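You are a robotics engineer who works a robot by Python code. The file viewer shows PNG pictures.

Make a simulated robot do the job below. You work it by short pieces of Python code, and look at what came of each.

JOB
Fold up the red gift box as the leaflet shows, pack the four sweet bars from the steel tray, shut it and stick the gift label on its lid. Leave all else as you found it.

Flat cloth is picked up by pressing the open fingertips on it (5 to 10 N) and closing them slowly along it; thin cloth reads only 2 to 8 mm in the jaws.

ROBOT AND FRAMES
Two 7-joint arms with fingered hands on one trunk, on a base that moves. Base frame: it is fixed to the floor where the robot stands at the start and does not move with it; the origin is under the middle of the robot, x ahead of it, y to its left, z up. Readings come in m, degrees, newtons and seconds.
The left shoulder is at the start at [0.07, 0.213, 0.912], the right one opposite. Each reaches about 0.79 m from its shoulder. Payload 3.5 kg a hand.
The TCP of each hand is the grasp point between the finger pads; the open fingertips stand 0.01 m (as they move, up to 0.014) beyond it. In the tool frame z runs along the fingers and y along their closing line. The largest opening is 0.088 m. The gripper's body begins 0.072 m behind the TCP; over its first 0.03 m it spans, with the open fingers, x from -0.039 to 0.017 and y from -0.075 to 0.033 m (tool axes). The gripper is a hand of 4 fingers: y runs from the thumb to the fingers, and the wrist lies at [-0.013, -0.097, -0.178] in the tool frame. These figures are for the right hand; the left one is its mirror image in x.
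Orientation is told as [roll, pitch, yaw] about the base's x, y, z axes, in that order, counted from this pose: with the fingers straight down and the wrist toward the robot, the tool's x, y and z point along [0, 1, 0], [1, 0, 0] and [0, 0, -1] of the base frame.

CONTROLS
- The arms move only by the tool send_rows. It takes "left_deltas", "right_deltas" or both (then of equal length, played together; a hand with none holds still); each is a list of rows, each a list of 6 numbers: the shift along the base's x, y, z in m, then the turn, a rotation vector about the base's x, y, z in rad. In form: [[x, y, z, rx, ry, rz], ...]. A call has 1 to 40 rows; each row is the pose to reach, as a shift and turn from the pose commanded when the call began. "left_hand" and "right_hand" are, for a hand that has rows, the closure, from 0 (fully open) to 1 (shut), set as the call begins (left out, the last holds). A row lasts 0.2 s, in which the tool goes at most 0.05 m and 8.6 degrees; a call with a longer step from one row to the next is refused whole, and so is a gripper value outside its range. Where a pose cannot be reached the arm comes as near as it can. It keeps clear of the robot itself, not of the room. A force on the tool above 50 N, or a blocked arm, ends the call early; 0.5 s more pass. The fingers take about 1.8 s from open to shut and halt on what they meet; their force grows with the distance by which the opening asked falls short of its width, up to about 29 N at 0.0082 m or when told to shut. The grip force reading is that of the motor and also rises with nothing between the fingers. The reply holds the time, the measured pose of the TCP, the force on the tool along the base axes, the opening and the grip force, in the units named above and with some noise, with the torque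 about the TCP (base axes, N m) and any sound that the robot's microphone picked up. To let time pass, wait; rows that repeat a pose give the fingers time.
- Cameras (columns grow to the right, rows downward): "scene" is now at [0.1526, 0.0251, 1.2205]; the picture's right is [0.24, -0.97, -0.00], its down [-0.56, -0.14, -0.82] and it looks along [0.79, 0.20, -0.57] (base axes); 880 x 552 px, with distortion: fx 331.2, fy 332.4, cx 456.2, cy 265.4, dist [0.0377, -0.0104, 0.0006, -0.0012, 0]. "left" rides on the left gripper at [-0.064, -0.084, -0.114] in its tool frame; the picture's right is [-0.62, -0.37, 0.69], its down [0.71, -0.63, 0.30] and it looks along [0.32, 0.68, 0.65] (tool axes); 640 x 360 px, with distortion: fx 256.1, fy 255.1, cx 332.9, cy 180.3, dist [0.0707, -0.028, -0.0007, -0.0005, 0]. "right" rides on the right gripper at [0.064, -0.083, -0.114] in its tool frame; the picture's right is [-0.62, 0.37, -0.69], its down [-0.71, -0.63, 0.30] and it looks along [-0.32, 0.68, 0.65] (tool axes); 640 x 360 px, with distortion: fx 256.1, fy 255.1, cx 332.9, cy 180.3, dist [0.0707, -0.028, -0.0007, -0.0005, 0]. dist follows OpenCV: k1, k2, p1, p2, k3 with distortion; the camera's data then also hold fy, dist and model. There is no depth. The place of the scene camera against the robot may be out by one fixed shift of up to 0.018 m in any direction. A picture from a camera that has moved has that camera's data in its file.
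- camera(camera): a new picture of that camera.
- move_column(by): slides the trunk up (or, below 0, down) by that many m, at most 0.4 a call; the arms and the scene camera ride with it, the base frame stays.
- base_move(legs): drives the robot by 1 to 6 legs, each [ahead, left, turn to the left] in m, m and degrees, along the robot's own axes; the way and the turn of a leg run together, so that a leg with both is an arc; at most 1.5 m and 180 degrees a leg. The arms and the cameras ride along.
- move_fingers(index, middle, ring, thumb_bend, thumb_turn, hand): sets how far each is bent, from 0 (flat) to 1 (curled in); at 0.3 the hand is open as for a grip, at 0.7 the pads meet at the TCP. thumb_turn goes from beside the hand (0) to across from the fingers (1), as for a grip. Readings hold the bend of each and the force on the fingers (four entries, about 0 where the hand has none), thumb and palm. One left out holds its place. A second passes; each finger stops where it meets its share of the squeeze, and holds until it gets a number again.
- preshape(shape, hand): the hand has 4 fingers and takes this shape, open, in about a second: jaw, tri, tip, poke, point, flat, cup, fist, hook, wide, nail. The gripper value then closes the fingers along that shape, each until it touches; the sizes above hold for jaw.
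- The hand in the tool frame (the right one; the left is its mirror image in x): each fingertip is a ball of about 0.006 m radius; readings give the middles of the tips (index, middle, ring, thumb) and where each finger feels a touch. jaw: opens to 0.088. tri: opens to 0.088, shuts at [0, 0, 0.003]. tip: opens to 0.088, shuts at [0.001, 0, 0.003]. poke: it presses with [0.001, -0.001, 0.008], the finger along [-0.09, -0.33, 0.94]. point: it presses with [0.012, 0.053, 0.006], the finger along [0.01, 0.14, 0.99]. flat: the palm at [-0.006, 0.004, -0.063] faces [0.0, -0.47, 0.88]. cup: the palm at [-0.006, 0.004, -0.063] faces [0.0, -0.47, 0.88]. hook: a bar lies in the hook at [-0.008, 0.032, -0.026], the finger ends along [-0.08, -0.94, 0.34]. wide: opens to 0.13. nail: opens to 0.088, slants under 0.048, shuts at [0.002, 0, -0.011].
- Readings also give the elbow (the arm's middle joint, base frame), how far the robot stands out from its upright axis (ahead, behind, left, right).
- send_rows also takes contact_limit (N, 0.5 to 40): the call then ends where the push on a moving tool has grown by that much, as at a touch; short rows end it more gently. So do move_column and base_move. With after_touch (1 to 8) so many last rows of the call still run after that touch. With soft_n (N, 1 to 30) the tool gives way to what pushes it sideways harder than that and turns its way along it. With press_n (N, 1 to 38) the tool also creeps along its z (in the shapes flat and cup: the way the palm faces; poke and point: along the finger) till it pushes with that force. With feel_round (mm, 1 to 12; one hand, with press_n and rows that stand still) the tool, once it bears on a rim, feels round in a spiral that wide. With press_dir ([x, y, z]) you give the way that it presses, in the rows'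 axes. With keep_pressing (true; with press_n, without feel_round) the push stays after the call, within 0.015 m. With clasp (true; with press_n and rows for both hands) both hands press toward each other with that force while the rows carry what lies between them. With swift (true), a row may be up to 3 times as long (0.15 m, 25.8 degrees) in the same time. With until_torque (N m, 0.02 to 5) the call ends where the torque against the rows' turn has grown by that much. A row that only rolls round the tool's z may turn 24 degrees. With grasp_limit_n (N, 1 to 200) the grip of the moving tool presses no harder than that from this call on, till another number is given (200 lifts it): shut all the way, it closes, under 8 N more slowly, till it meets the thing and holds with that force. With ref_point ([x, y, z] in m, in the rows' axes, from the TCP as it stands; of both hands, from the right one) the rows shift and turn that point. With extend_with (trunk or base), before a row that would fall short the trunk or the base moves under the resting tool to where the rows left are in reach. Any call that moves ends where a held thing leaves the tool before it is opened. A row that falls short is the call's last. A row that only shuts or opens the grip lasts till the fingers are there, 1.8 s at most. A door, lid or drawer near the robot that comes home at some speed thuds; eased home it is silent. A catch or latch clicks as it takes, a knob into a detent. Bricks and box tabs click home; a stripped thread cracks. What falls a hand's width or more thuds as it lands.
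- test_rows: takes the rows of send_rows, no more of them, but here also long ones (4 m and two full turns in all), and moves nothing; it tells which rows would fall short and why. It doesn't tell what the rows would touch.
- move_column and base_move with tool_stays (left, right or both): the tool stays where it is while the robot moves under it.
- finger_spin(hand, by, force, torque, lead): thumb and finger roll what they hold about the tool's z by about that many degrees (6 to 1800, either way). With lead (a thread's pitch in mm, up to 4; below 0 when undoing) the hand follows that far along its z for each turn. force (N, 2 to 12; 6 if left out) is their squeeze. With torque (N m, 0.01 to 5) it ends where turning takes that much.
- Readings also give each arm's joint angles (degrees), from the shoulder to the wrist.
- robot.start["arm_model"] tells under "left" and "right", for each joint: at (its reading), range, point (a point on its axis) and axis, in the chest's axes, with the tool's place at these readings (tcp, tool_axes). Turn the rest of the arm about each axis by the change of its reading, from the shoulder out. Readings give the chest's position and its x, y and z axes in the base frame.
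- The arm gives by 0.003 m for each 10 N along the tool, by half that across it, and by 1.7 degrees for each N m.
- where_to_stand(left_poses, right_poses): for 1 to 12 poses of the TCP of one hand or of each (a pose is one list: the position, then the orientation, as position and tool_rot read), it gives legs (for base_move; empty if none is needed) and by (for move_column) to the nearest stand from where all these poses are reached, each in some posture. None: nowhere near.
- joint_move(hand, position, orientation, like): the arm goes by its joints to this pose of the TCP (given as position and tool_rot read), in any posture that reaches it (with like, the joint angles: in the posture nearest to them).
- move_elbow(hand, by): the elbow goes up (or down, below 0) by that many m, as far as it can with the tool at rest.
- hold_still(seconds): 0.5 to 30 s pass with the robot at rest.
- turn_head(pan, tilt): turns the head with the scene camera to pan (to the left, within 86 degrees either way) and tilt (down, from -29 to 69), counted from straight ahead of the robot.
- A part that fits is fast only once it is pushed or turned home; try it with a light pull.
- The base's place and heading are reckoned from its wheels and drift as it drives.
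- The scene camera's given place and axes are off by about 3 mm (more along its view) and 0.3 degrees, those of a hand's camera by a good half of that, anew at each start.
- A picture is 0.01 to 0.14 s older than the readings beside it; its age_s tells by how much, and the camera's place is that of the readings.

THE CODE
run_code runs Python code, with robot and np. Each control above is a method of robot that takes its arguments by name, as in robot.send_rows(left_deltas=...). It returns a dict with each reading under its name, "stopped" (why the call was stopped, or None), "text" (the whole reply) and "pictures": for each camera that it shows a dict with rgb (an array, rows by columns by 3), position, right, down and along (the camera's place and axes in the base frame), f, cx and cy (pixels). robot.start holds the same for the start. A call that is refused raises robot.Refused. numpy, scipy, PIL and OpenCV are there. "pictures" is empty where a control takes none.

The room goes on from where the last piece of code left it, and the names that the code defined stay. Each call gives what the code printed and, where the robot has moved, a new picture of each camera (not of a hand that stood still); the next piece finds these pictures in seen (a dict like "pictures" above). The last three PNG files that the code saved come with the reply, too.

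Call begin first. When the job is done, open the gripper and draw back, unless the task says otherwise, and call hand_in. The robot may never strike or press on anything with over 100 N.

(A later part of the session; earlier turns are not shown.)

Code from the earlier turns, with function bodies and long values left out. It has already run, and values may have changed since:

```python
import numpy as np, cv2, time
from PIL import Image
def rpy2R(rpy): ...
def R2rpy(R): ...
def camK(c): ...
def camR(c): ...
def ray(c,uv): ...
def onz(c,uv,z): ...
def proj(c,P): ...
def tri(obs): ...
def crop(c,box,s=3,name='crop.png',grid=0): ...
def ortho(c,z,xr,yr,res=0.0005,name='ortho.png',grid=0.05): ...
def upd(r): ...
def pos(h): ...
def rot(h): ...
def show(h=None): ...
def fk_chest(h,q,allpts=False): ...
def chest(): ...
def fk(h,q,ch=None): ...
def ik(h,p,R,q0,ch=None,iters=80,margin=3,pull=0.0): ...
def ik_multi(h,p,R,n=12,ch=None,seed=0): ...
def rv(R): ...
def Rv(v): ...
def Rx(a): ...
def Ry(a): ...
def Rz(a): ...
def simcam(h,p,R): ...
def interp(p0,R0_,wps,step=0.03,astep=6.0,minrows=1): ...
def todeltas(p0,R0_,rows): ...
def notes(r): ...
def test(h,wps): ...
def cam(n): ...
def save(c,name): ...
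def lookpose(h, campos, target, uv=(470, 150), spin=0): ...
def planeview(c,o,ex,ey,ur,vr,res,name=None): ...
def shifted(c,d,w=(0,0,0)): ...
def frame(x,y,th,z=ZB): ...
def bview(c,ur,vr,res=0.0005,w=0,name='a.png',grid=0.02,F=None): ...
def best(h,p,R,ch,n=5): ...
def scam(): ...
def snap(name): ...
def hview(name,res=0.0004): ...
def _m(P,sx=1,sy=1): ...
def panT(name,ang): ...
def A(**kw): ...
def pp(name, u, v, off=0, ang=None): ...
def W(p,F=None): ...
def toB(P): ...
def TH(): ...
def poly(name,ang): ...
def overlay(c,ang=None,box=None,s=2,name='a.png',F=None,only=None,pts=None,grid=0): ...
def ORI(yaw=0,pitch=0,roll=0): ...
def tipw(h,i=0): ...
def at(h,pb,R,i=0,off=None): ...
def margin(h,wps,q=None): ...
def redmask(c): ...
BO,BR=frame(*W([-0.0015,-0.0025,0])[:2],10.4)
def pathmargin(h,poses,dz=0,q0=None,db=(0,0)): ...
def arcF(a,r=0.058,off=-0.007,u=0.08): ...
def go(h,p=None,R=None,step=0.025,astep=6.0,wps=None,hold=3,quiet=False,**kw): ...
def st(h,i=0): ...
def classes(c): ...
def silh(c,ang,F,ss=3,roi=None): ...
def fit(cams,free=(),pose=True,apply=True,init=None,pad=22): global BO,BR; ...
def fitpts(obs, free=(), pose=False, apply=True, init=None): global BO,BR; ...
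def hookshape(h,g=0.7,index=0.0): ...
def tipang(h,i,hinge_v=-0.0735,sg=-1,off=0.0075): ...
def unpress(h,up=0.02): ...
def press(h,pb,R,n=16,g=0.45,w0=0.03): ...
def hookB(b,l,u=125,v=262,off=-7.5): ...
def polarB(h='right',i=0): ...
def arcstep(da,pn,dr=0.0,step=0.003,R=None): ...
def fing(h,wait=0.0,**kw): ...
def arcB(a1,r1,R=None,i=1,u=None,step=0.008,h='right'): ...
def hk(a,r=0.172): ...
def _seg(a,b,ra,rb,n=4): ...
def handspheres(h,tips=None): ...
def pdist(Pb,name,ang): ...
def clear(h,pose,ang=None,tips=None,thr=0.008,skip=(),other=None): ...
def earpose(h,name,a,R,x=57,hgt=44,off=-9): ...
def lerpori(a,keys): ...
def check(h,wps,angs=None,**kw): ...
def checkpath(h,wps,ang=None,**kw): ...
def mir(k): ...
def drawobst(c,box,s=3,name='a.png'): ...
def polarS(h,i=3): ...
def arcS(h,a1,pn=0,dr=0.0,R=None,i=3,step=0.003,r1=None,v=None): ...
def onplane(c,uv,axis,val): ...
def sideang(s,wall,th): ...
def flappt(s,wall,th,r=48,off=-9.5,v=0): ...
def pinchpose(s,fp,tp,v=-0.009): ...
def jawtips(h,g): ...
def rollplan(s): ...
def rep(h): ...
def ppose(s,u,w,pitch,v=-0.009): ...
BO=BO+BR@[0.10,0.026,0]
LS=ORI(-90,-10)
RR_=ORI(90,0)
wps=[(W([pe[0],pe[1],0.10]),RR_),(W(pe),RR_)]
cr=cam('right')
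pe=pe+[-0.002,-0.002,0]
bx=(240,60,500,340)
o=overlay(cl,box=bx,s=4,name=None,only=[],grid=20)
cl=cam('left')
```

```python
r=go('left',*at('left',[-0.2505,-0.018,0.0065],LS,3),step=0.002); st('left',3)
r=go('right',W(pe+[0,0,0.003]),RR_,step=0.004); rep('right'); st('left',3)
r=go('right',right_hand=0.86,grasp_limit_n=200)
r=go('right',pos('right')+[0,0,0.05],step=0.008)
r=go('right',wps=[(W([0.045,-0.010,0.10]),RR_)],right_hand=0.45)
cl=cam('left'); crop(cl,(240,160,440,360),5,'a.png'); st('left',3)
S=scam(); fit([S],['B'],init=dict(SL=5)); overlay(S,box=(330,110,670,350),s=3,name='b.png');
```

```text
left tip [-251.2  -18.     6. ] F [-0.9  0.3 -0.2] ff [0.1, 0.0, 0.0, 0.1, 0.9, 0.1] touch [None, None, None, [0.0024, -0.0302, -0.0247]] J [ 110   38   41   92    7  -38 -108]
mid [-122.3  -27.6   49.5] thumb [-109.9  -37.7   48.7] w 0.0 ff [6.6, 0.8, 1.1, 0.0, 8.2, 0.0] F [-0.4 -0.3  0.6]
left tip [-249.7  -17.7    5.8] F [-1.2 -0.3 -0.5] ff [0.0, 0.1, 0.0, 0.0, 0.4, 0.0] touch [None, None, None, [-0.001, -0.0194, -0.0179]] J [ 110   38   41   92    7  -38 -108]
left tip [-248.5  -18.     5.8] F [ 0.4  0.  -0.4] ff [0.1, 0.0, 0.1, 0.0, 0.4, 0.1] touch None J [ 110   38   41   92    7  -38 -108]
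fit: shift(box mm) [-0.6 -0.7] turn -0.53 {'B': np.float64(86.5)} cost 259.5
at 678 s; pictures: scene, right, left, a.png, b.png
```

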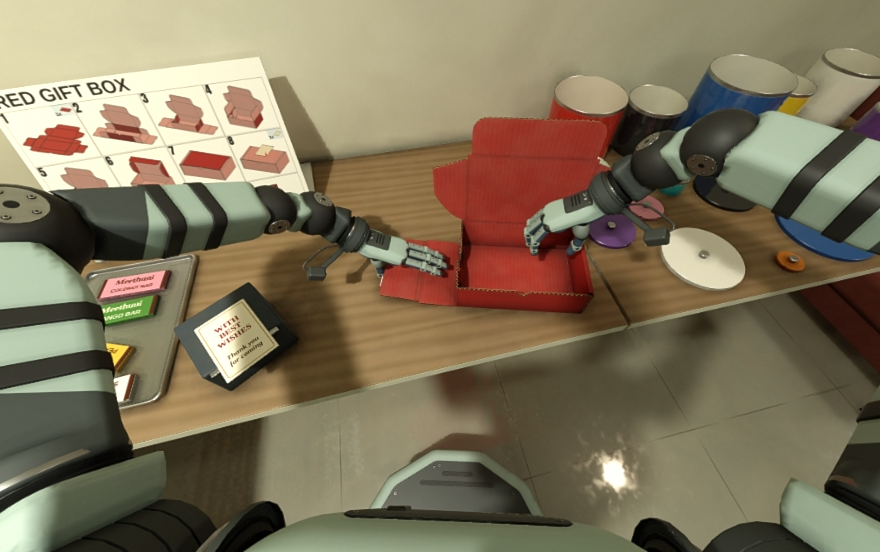

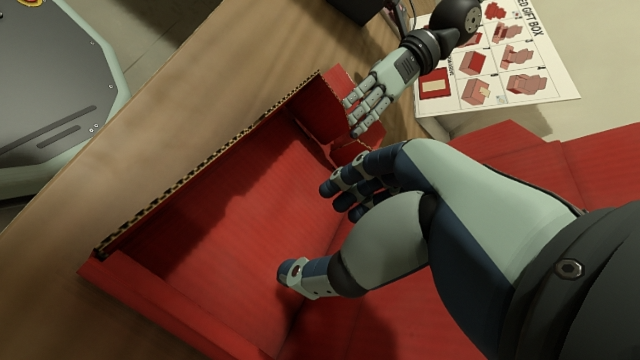

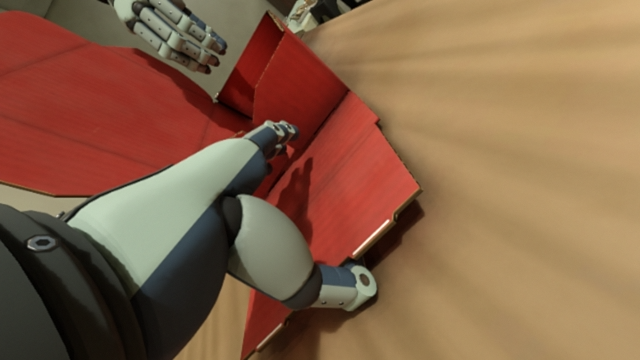

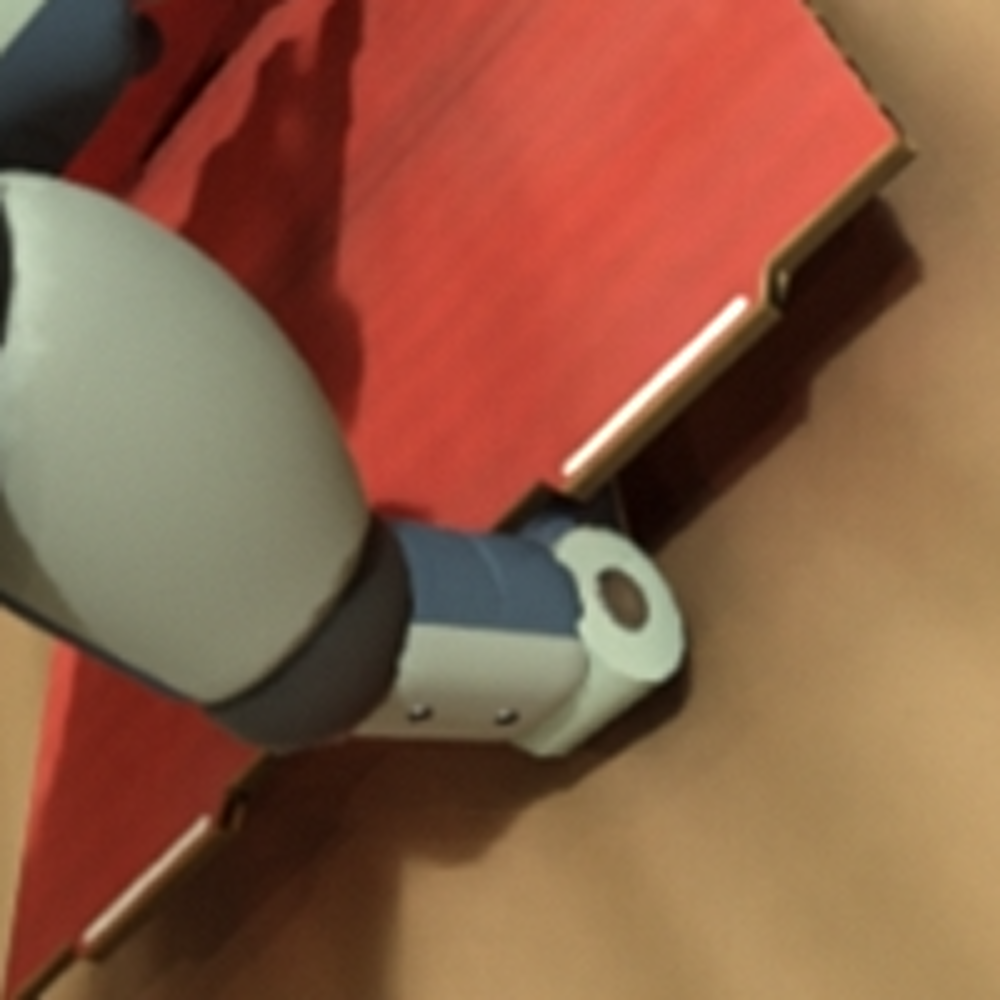

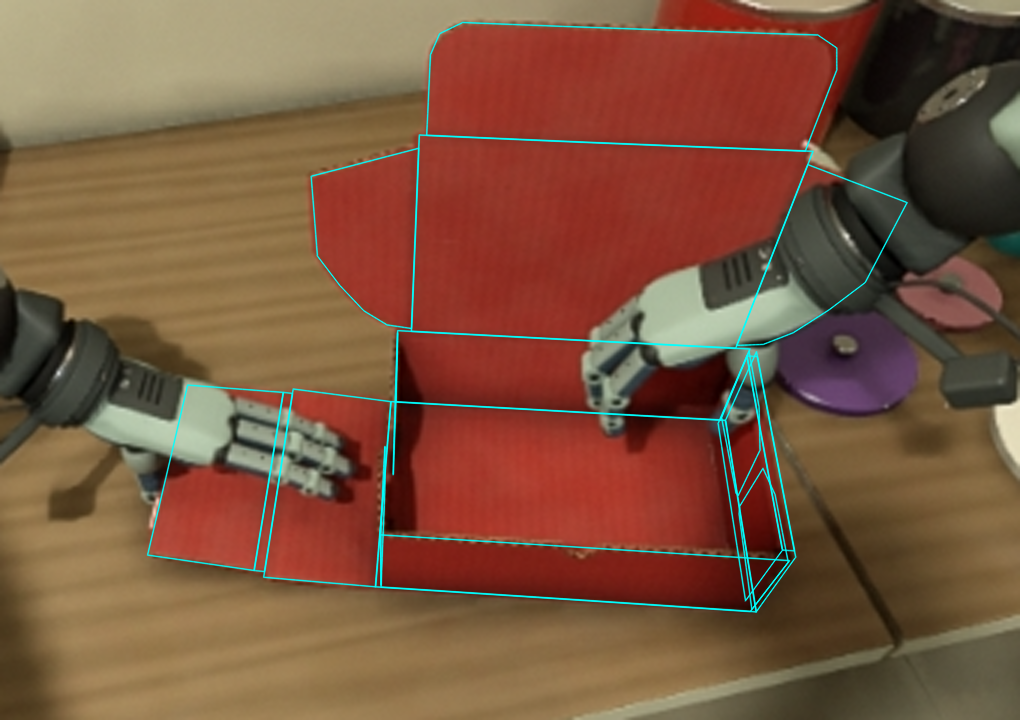

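```python
RR_=ORI(90,0); print(checkpath('right',[(W([0.042,-0.008,0.011]),RR_)]))
press('right',[0.042,-0.008],RR_,15,w0=0.03)
print(polarS('left'))
arcS('left',20,r1=0.132,R=ORI(-90,-12),step=0.005); arcS('left',40,r1=0.128,step=0.005,v=-0.012); arcS('left',60,r1=0.125,step=0.005); arcS('left',78,r1=0.123,step=0.005)
cr=cam('right'); S=scam(); a=A(SL=72,RL=8,IL=8); overlay(cr,a,name='a.png'); overlay(S,a,box=(330,110,670,350),s=3,name='b.png');
```

```text
({'indextip-base': 1.2, 'middletip-base': 3.0, 'thumbtip-base': 2.1, 'ringtip-base': 4.8, 'middletip-table': 6.0, 'thumbtip-table': 5.1, 'ringtip-table': 7.8, 'indextip-table': 4.2}, [44, 47, 49])
right tip [  9.  -13.1   5.8] F [ 1.6 -0.9 13.6] ff [5.2, 2.2, 0.0, 0.1, 7.2, 0.1] touch [[0.0079, 0.0328, 0.0101], [-0.0071, 0.0303, 0.009], None, [0.0029, -0.0348, 0.0086]] J [ 109   42   55   93   33  -32 -115]
(np.float64(0.13178780367191623), np.float64(2.4784025688853837))
r 133.4 a 19.3 Frad 0.4 Ftan 0.6 [0.0, 0.1, 0.1, 0.0, 0.9, 0.1] [None, None, None, [-0.0012, -0.0164, -0.0155]] [-0.0011, -0.0205, -0.0109]
r 127.1 a 39.9 Frad 0.7 Ftan 0.2 [0.0, 0.1, 0.0, 0.0, 1.0, 0.0] [None, None, None, [-0.0024, -0.0163, -0.0133]] [-0.0019, -0.0212, -0.0108]
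r 126.9 a 59.4 Frad -0.8 Ftan 1.4 [0.0, 0.0, 0.0, 0.0, 1.0, 0.0] [None, None, None, [-0.0013, -0.0153, -0.0114]] [-0.0019, -0.0212, -0.0108]
r 122.9 a 78.4 Frad -0.5 Ftan 0.4 [0.0, 0.1, 0.0, 0.0, 1.0, 0.0] [None, None, None, [0.0003, -0.0158, -0.007]] [-0.0009, -0.0208, -0.0115]
at 694 s; pictures: scene, right, left, a.png, b.png
```

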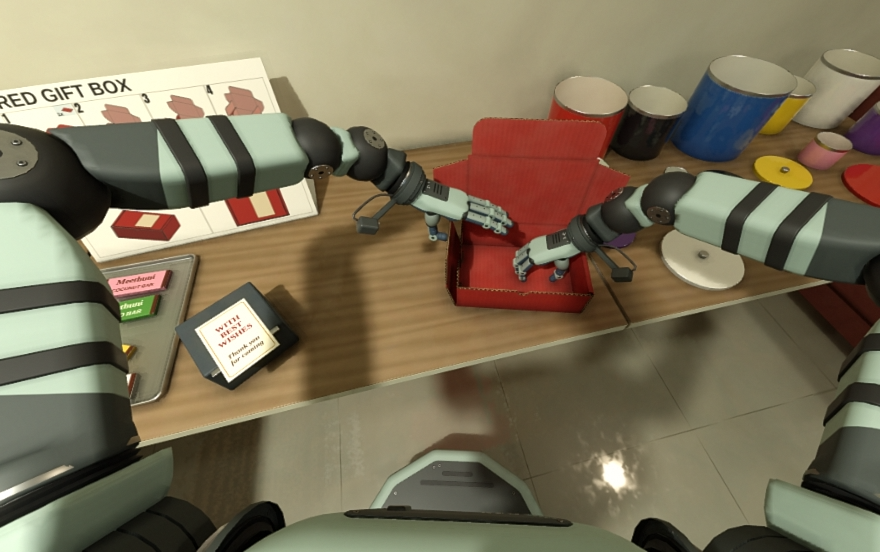

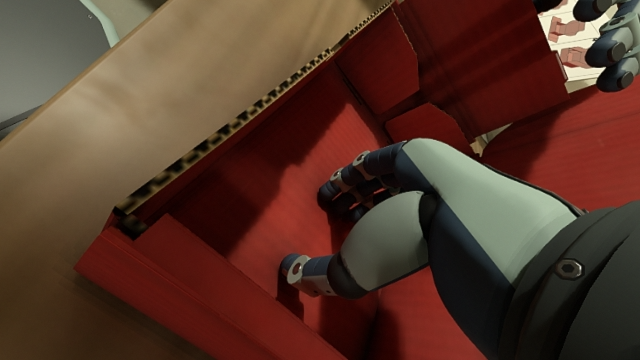

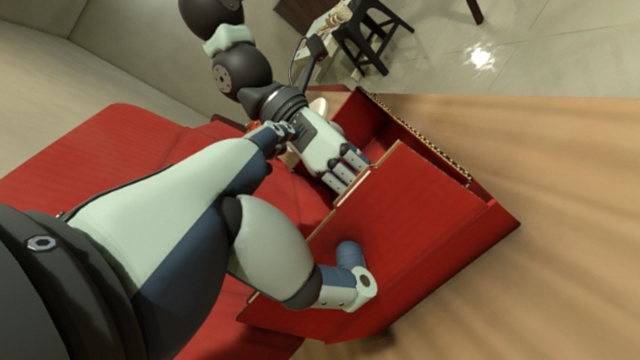

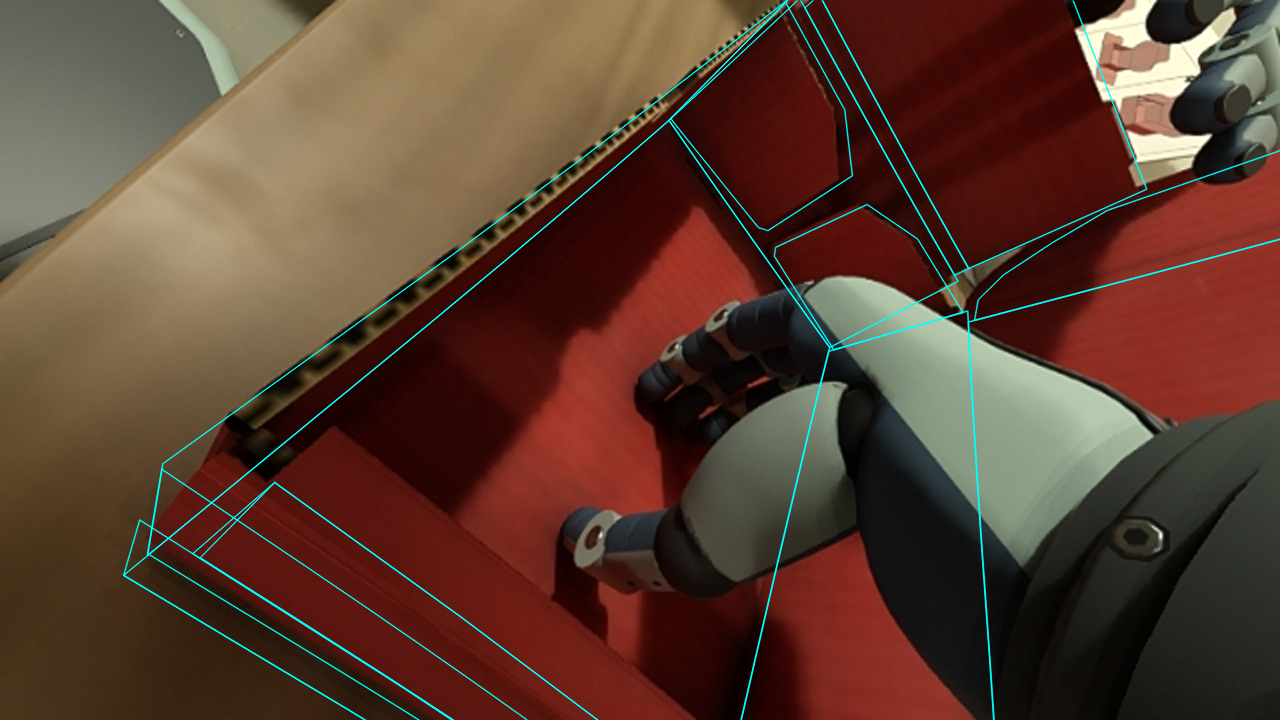

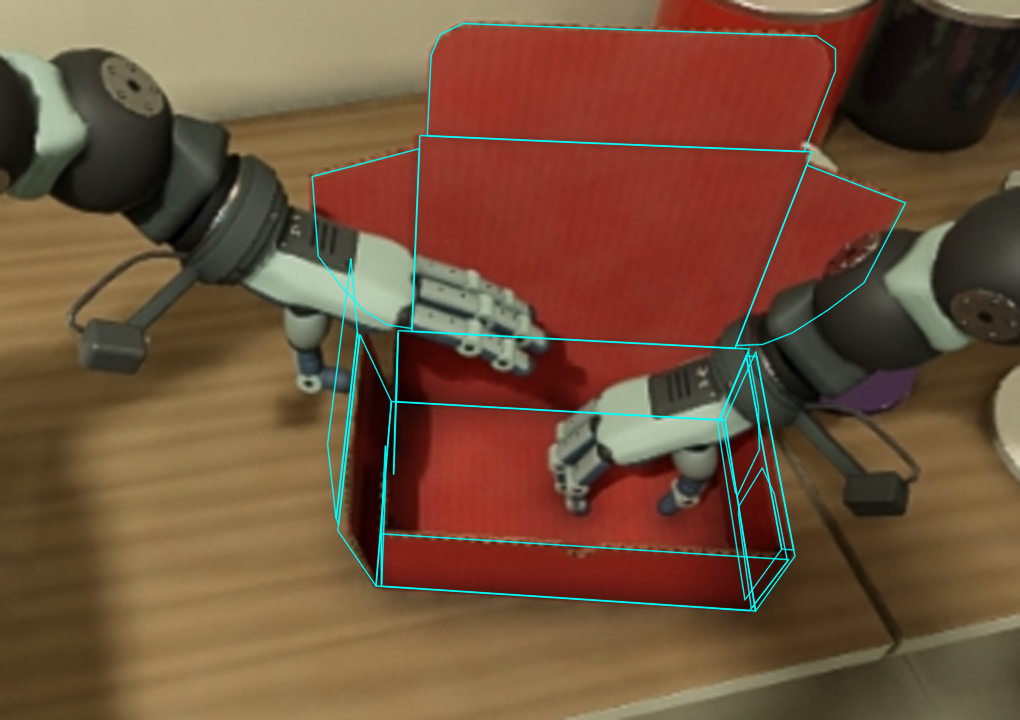

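```python
vt=toB(tipw('left',3))[1]*1000
seq=[(80,20,-15),(86,20,-18),(90,22,-20),(90,32,-22),(90,42,-25),(90,52,-27),(90,62,-28)]
wps=[at('left',flappt(-1,w_,th,48,v=vt),ORI(-90,pt),3) for w_,th,pt in seq]
print(check('left',wps,[sideang(-1,w_,th) for w_,th,pt in seq]),margin('left',wps))
r=go('left',wps=wps[:3],step=0.005); st('left',3)
r=go('left',wps=wps[3:],step=0.005); st('left',3)
cr=cam('right'); overlay(cr,sideang(-1,90,62),name='a.png')
seq=[(90,45,-25),(90,25,-22),(80,14,-22),(68,12,-25),(60,10,-28)]
wps=[at('left',flappt(-1,w_,th,48,v=vt),ORI(-90,pt),3) for w_,th,pt in seq]
r=go('left',wps=wps,step=0.008); st('left',3)
r=go('left',wps=[(pos('left')+BR@[-0.012,0,0.04],None),(pos('left')+BR@[-0.07,0,0.05],None)],step=0.012)
upd(robot.preshape(shape='jaw',hand='left')); go('left',left_hand=0.25)
cl=cam('left'); S=scam(); fit([S,cl],['SL','RL'],pose=False,init=dict(SL=62,RL=10,IL=10)); overlay(cl,name='b.png')
plan=rollplan(-1); q=None
for P,g,pt,a in plan[:7]:
    m,q=pathmargin('left',[P],0,q)
    print(round(a['SL']),round(a['RL']*2),np.round(toB(P[0])*1000),round(g,2),round(pt),m,clear('left',P,a,jawtips('left',g),thr=0.02,skip=('IL','SL','RL','FL','BL')))
```

```text
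{'thumbtip-IL': 0.0, 'thumb-IL': 2.5} ([52, 52, 51, 51, 51, 51, 50], array([105.,  27.,  60.,  90.,  -1., -33., -90.]))
left tip [-105.9  -11.8  123.7] F [-2.5 -0.  -0.4] ff [0.0, 0.0, 0.1, 0.0, 1.7, 0.0] touch [None, None, None, [0.0014, -0.0169, -0.0053]] J [113  28  57  92   5 -36 -89]
left tip [-76.6 -12.1 107.6] F [-2.3 -0.6  2.5] ff [0.0, 0.0, 0.0, 0.0, 2.1, 0.1] touch [None, None, None, [0.002, -0.0156, -0.0045]] J [106  27  60  91  -2 -32 -89]
left tip [-178.2  -11.4  107. ] F [-0.2  1.2  1.1] ff [0.1, 0.0, 0.0, 0.0, 0.0, 0.1] touch None J [108  41  55  93  -2 -43 -96]
fit: shift(box mm) [0. 0.] turn 0 {'SL': np.float64(66.0), 'RL': np.float64(11.8)} cost 536.3
62 18 [-217.   -9.   71.] 0.25 -52 53 {}
62 20 [-193.   -9.   85.] 0.25 -52 57 {}
75 20 [-166.   -9.   93.] 0.25 -52 60 {}
88 22 [-136.   -9.   95.] 0.25 -52 59 {}
90 35 [-120.   -9.   91.] 0.25 -52 59 {}
90 48 [-110.   -9.   85.] 0.25 -52 60 {}
90 58 [-103.   -9.   82.] 0.31 -50 59 {}
at 708 s; pictures: scene, left, a.png, b.png
```

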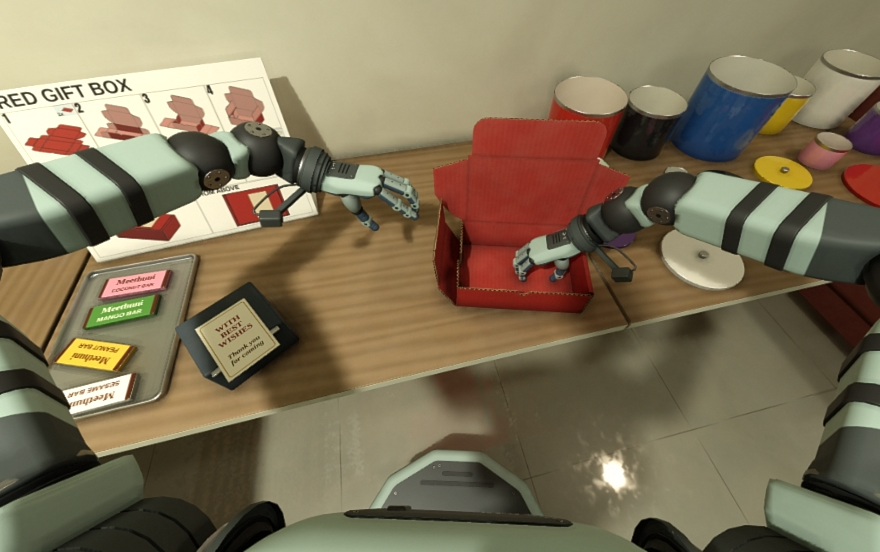

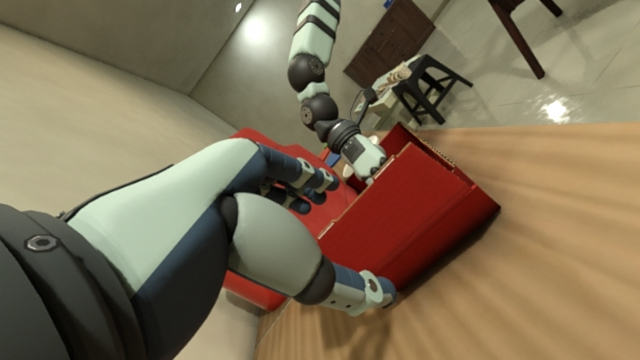

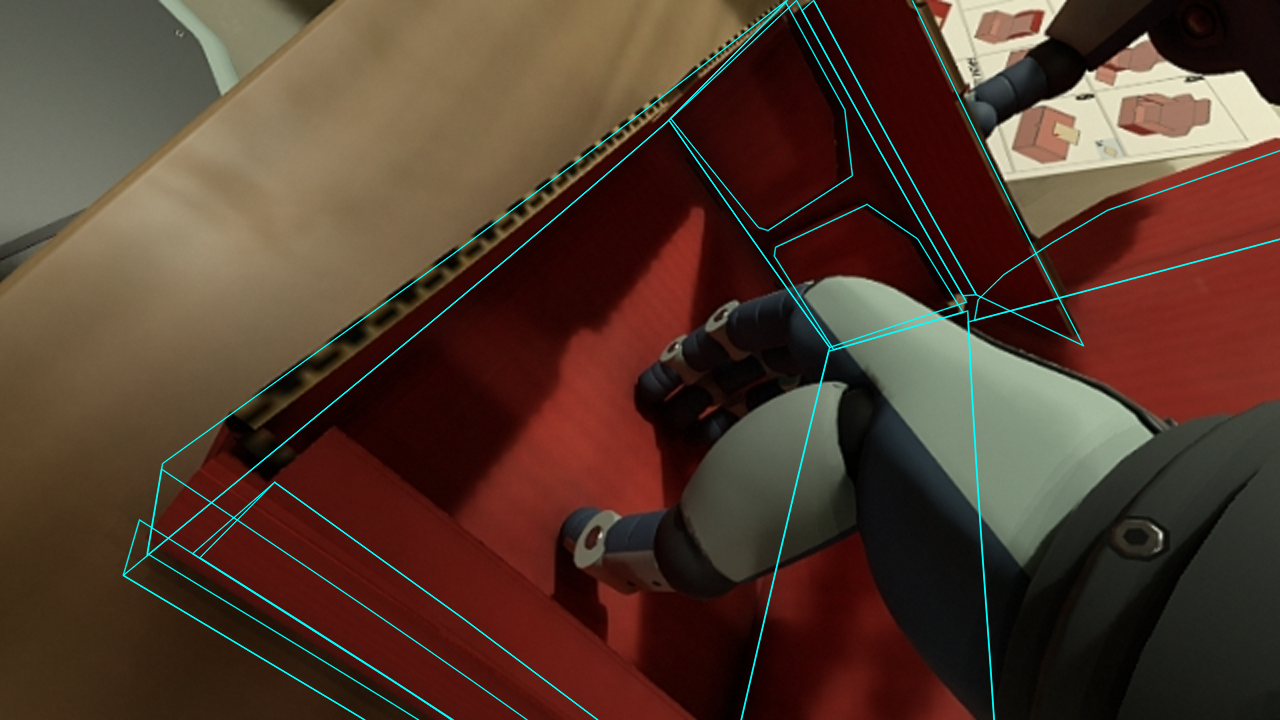

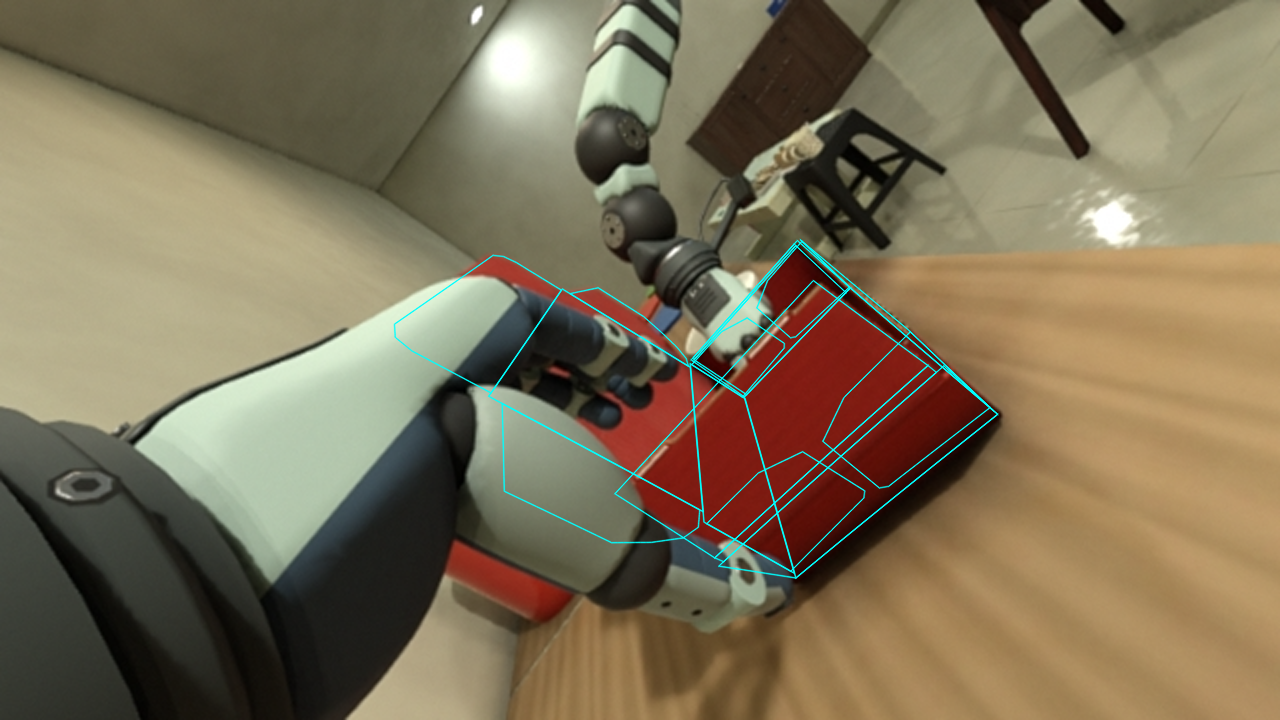

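```python
import inspect
print(pos('left'),pos('right'),BO,TH())
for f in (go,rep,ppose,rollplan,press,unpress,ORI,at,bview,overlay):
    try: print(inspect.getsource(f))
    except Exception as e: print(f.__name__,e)
for j,p in enumerate(plan): print(j,np.round(toB(p[0][0]),4),p[1:])
c=scam()
```

```text
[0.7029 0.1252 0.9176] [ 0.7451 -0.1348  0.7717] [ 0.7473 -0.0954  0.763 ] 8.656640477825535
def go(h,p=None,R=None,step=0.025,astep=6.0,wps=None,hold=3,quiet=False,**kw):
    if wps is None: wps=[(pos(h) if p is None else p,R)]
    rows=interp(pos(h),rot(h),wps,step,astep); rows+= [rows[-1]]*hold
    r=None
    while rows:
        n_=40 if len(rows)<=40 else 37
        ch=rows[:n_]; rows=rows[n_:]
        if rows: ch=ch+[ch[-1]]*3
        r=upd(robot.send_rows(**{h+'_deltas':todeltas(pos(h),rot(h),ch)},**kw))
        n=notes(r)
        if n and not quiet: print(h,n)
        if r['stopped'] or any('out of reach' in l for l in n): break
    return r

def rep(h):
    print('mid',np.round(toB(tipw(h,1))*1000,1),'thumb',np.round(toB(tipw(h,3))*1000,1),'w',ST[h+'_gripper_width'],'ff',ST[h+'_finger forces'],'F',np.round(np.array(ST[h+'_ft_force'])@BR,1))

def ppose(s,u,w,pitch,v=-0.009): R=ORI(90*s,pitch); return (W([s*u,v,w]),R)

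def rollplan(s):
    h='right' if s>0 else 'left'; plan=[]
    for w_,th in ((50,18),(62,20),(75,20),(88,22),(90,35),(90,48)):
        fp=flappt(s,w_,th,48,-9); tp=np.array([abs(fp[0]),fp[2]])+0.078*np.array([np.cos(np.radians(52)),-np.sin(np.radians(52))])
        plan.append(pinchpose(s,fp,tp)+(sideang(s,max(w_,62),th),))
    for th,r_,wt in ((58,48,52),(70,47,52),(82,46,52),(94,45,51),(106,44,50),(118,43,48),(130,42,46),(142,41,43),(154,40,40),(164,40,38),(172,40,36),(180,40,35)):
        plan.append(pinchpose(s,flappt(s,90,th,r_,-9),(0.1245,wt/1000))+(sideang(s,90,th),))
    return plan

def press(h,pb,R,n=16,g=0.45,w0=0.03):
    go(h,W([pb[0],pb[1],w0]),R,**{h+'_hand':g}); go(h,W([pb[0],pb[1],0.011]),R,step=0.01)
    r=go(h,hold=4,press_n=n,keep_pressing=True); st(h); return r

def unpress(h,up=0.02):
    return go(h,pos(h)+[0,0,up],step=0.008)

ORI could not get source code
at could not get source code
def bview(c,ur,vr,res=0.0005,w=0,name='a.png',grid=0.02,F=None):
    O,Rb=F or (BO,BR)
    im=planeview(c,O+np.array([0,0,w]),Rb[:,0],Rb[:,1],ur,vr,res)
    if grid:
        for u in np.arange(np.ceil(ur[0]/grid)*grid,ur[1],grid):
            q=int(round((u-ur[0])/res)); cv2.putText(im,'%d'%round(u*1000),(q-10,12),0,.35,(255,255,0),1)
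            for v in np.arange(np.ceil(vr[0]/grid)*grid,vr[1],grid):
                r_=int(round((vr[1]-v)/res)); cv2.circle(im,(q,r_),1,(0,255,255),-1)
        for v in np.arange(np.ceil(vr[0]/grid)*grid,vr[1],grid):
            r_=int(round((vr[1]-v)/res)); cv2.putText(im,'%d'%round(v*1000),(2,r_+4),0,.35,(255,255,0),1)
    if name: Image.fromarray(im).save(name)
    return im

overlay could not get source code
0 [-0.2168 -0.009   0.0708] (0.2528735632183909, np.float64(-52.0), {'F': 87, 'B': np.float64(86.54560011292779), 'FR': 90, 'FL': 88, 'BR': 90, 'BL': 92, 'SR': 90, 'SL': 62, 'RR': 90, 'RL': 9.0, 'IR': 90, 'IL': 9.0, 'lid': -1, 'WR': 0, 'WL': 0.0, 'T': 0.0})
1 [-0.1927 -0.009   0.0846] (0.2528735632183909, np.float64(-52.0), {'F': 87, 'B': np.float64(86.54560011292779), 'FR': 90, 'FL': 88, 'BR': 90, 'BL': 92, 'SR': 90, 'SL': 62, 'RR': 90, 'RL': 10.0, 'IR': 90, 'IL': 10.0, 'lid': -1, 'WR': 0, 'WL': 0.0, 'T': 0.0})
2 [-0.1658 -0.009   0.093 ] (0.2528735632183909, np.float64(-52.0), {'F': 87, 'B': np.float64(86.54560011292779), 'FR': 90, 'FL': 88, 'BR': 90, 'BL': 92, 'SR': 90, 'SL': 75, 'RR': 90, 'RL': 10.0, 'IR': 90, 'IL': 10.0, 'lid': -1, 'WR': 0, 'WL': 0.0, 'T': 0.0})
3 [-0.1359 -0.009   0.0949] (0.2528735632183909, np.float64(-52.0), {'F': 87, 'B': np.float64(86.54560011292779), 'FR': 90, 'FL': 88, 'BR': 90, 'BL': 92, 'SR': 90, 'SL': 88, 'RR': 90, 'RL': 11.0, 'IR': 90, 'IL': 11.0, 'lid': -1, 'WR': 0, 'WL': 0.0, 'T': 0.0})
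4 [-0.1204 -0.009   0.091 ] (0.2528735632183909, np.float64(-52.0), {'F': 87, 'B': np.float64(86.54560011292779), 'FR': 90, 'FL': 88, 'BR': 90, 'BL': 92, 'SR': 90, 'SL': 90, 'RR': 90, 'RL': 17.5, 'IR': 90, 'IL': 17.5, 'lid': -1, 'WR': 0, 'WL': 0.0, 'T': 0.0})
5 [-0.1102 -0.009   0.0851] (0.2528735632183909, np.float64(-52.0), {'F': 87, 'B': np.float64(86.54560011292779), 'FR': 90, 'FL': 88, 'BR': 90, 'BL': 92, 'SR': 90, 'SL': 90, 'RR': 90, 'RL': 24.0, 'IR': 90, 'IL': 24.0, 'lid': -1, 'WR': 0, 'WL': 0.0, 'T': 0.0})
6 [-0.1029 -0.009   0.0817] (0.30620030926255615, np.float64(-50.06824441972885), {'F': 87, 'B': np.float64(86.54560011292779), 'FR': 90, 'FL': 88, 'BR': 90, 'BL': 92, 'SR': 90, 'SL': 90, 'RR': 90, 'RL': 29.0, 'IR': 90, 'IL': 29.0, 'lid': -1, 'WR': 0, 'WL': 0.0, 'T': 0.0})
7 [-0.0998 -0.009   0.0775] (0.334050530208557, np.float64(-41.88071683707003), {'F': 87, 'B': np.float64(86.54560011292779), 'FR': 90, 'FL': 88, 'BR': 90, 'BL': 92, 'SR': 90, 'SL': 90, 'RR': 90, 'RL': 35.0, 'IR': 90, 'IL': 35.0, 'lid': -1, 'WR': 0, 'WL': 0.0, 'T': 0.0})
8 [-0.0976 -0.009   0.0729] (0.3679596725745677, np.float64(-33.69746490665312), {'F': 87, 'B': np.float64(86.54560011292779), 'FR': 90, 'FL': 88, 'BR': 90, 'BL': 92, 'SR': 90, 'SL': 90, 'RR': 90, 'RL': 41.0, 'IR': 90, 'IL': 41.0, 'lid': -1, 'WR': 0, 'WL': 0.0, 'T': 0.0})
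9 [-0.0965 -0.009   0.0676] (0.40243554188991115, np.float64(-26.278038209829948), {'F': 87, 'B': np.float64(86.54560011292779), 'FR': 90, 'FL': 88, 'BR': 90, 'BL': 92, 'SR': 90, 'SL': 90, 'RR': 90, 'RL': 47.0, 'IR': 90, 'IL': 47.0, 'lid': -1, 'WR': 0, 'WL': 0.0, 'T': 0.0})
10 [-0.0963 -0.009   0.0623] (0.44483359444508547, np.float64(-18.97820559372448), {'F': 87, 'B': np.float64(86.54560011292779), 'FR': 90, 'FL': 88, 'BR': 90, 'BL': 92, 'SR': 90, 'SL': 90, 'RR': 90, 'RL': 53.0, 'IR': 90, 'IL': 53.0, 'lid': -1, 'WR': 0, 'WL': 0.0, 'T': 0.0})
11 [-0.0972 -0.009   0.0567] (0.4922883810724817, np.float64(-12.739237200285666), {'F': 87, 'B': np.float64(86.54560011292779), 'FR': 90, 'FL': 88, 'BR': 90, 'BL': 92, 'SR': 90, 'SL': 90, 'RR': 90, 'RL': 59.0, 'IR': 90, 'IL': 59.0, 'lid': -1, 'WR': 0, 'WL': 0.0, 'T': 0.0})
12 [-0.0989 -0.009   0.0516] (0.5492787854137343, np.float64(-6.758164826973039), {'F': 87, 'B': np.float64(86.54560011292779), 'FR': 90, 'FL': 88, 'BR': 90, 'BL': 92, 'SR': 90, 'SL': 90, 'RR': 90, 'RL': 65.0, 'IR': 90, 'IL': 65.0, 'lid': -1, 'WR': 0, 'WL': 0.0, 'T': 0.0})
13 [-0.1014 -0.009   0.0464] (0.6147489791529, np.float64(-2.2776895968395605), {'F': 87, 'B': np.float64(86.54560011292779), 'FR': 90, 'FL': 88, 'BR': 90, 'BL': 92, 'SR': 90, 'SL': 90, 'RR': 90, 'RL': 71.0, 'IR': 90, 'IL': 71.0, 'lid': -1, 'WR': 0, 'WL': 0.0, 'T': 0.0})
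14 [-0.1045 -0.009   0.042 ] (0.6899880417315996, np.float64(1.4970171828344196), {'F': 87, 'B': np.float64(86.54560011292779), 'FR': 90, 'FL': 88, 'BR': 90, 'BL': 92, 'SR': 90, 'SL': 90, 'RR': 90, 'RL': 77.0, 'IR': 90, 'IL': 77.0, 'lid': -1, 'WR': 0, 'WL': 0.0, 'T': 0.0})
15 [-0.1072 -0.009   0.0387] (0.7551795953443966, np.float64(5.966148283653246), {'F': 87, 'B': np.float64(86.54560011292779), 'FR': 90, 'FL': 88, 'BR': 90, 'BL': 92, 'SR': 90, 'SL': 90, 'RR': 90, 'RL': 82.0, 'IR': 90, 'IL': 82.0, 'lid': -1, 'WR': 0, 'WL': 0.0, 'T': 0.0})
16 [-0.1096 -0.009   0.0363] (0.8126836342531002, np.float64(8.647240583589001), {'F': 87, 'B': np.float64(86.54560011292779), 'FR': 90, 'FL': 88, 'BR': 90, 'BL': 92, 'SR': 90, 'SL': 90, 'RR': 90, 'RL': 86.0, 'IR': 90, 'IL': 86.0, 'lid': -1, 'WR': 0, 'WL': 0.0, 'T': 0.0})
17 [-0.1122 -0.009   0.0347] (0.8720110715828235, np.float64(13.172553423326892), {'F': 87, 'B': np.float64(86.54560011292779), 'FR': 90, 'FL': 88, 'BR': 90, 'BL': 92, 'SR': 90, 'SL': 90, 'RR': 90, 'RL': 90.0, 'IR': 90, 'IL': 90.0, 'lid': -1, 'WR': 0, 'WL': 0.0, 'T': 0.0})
at 708 s; pictures: none, as the robot has not moved
```

```python
P=plan[0][0]; go('left',wps=[(P[0]+BR@[-0.02,0,0.03],P[1]),P],left_hand=0.25); rep('left'); rep('right')
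c=scam(); Image.fromarray(c['rgb']).save('s.png')
```

```text
mid [-189.4    0.7  101.4] thumb [-238.1   -8.    40.5] w 0.0663 ff [0.0, 0.1, 0.0, 0.0, 0.1, 0.0] F [-0.6 -0.6  0.4]
mid [9.8 0.2 5.5] thumb [67.  -8.   6.4] w 0.0448 ff [4.7, 1.9, 0.1, 0.0, 8.6, 0.1] F [ 1.2  0.5 15.8]
at 710 s; pictures: scene, left, s.png
```

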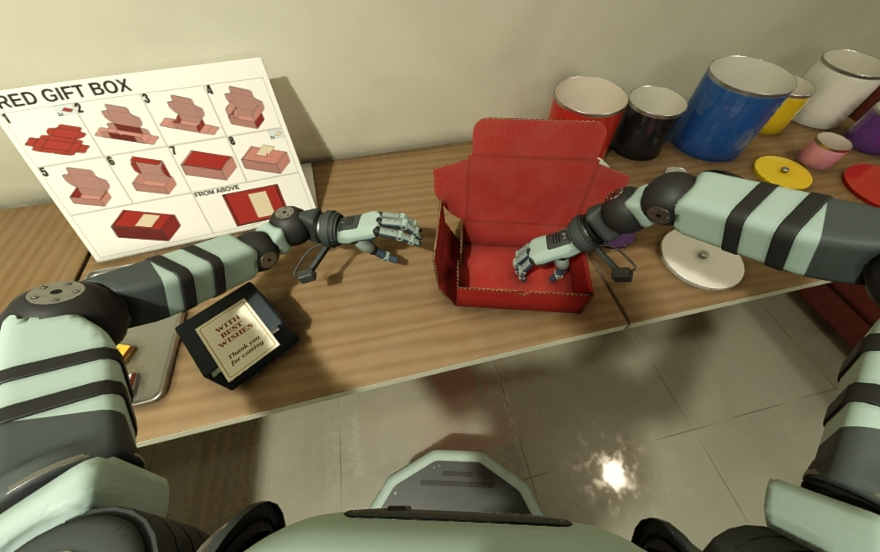

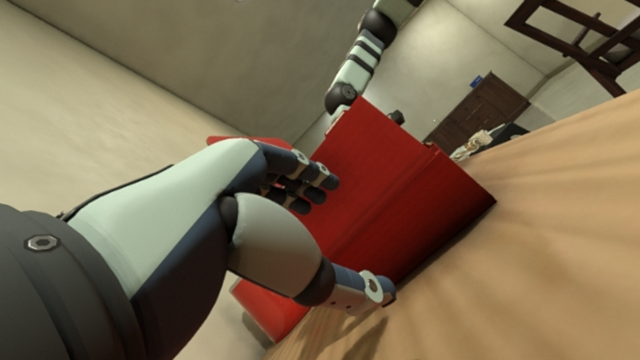

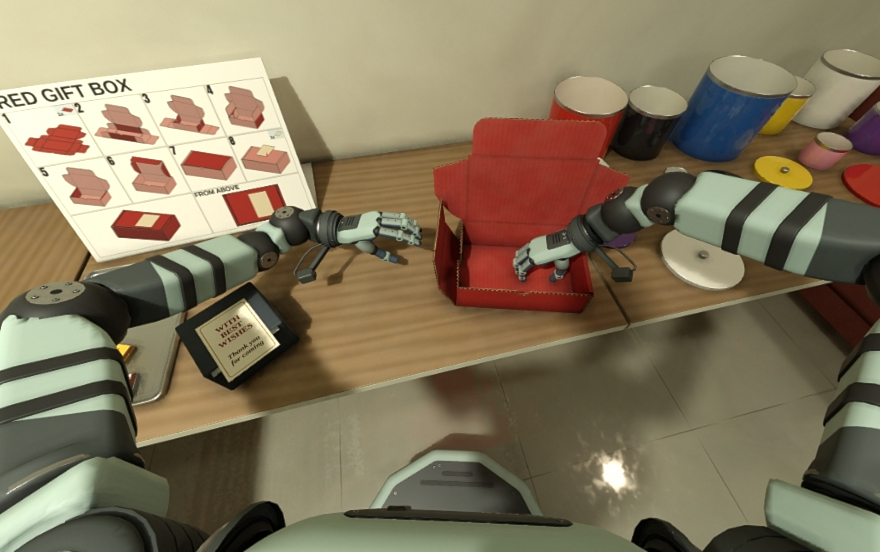

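```python
r=go('left',wps=[p[0] for p in plan[1:4]],step=0.008); rep('left'); rep('right')
c=scam(); a=crop(c,380,100,700,340,3,name=None) if False else None
Image.fromarray(c['rgb'][100:340,380:700]).resize((960,720),Image.LANCZOS).save('a.png')
```

```text
mid [-110.     0.1  124.6] thumb [-158.5   -8.9   63.6] w 0.0643 ff [0.1, 0.5, 0.1, 0.0, 0.1, 0.1] F [-1.3 -0.5  0.1]
mid [9.8 0.2 5.5] thumb [67.  -8.   6.4] w 0.045 ff [4.6, 1.8, 0.0, 0.0, 8.8, 0.0] F [ 0.   0.8 15.2]
at 713 s; pictures: scene, left, a.png
```

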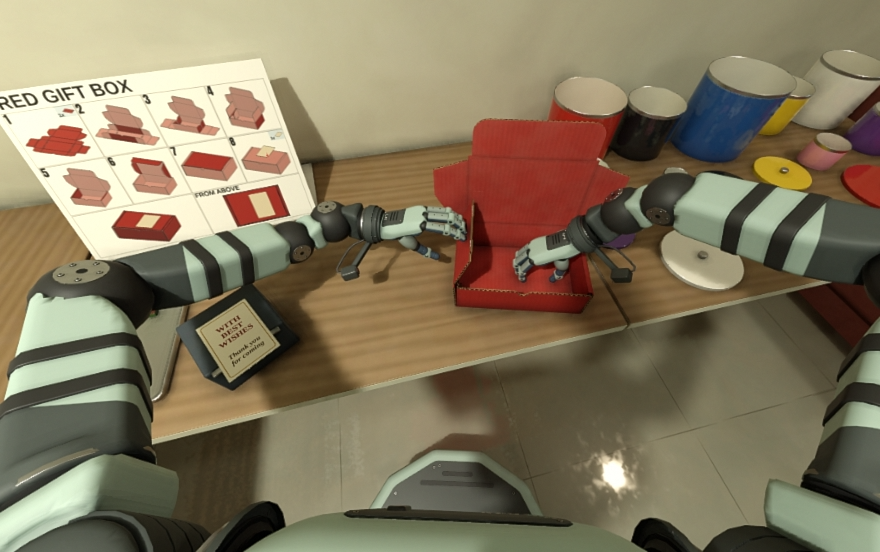

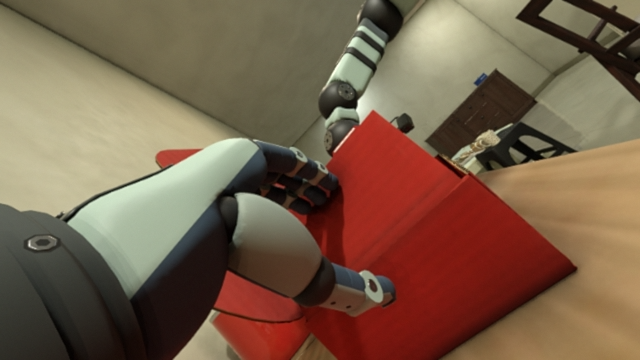

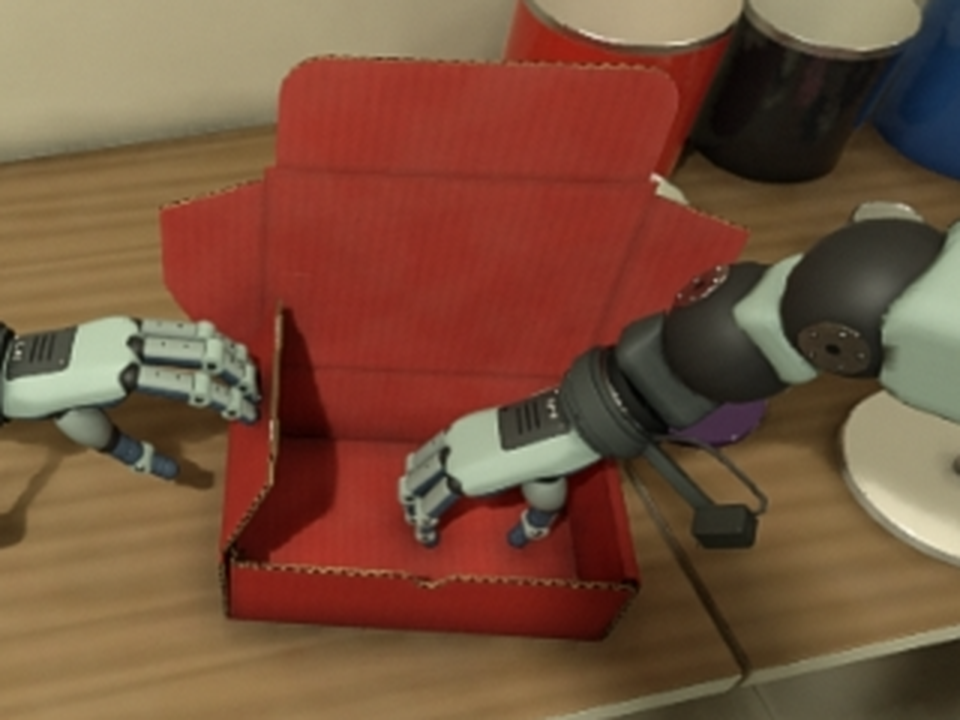

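```python
r=go('left',wps=[p[0] for p in plan[4:6]],step=0.006); rep('left')
for j in range(6,10):
    r=go('left',wps=[plan[j][0]],step=0.003,astep=2.5,left_hand=plan[j][1],hold=2); rep('left')
    if r['stopped']: break
rep('right')
def sh(x0=380,y0=100,x1=700,y1=340,s=3,name='a.png'):
    global c
    c=scam(); Image.fromarray(c['rgb'][y0:y1,x0:x1]).resize(((x1-x0)*s,(y1-y0)*s),Image.LANCZOS).save(name)
sh()
```

```text
mid [-85.6  -0.6 114.4] thumb [-134.   -10.2   53.5] w 0.0645 ff [0.0, 1.5, 0.0, 0.0, 0.0, 0.0] F [-1.2  0.2 -0.4]
mid [-76.7   1.4 106.7] thumb [-124.5   -8.    50.3] w 0.0611 ff [0.1, 1.9, 0.0, 0.0, 0.9, 0.0] F [-3.1 -0.5  1.4]
mid [-73.6   0.5  97.1] thumb [-123.2  -10.    54.3] w 0.0537 ff [0.1, 1.8, 0.0, 0.0, 1.6, 0.0] F [-1.6 -0.2  0.7]
mid [-68.8   0.1  91.5] thumb [-126.7   -8.7   54.9] w 0.0545 ff [0.0, 1.6, 0.0, 0.0, 0.0, 0.0] F [-0.3  0.2  1.3]
mid [-65.8  -1.2  80.1] thumb [-125.2   -9.8   51.8] w 0.0502 ff [0.4, 1.5, 0.0, 0.0, 1.9, 0.0] F [-2.8  0.4  2.7]
mid [9.9 0.2 5.5] thumb [67.1 -8.   6.4] w 0.0448 ff [4.6, 2.0, 0.1, 0.0, 8.6, 0.1] F [ 0.4 -0.5 15.7]
at 721 s; pictures: scene, left, a.png
```

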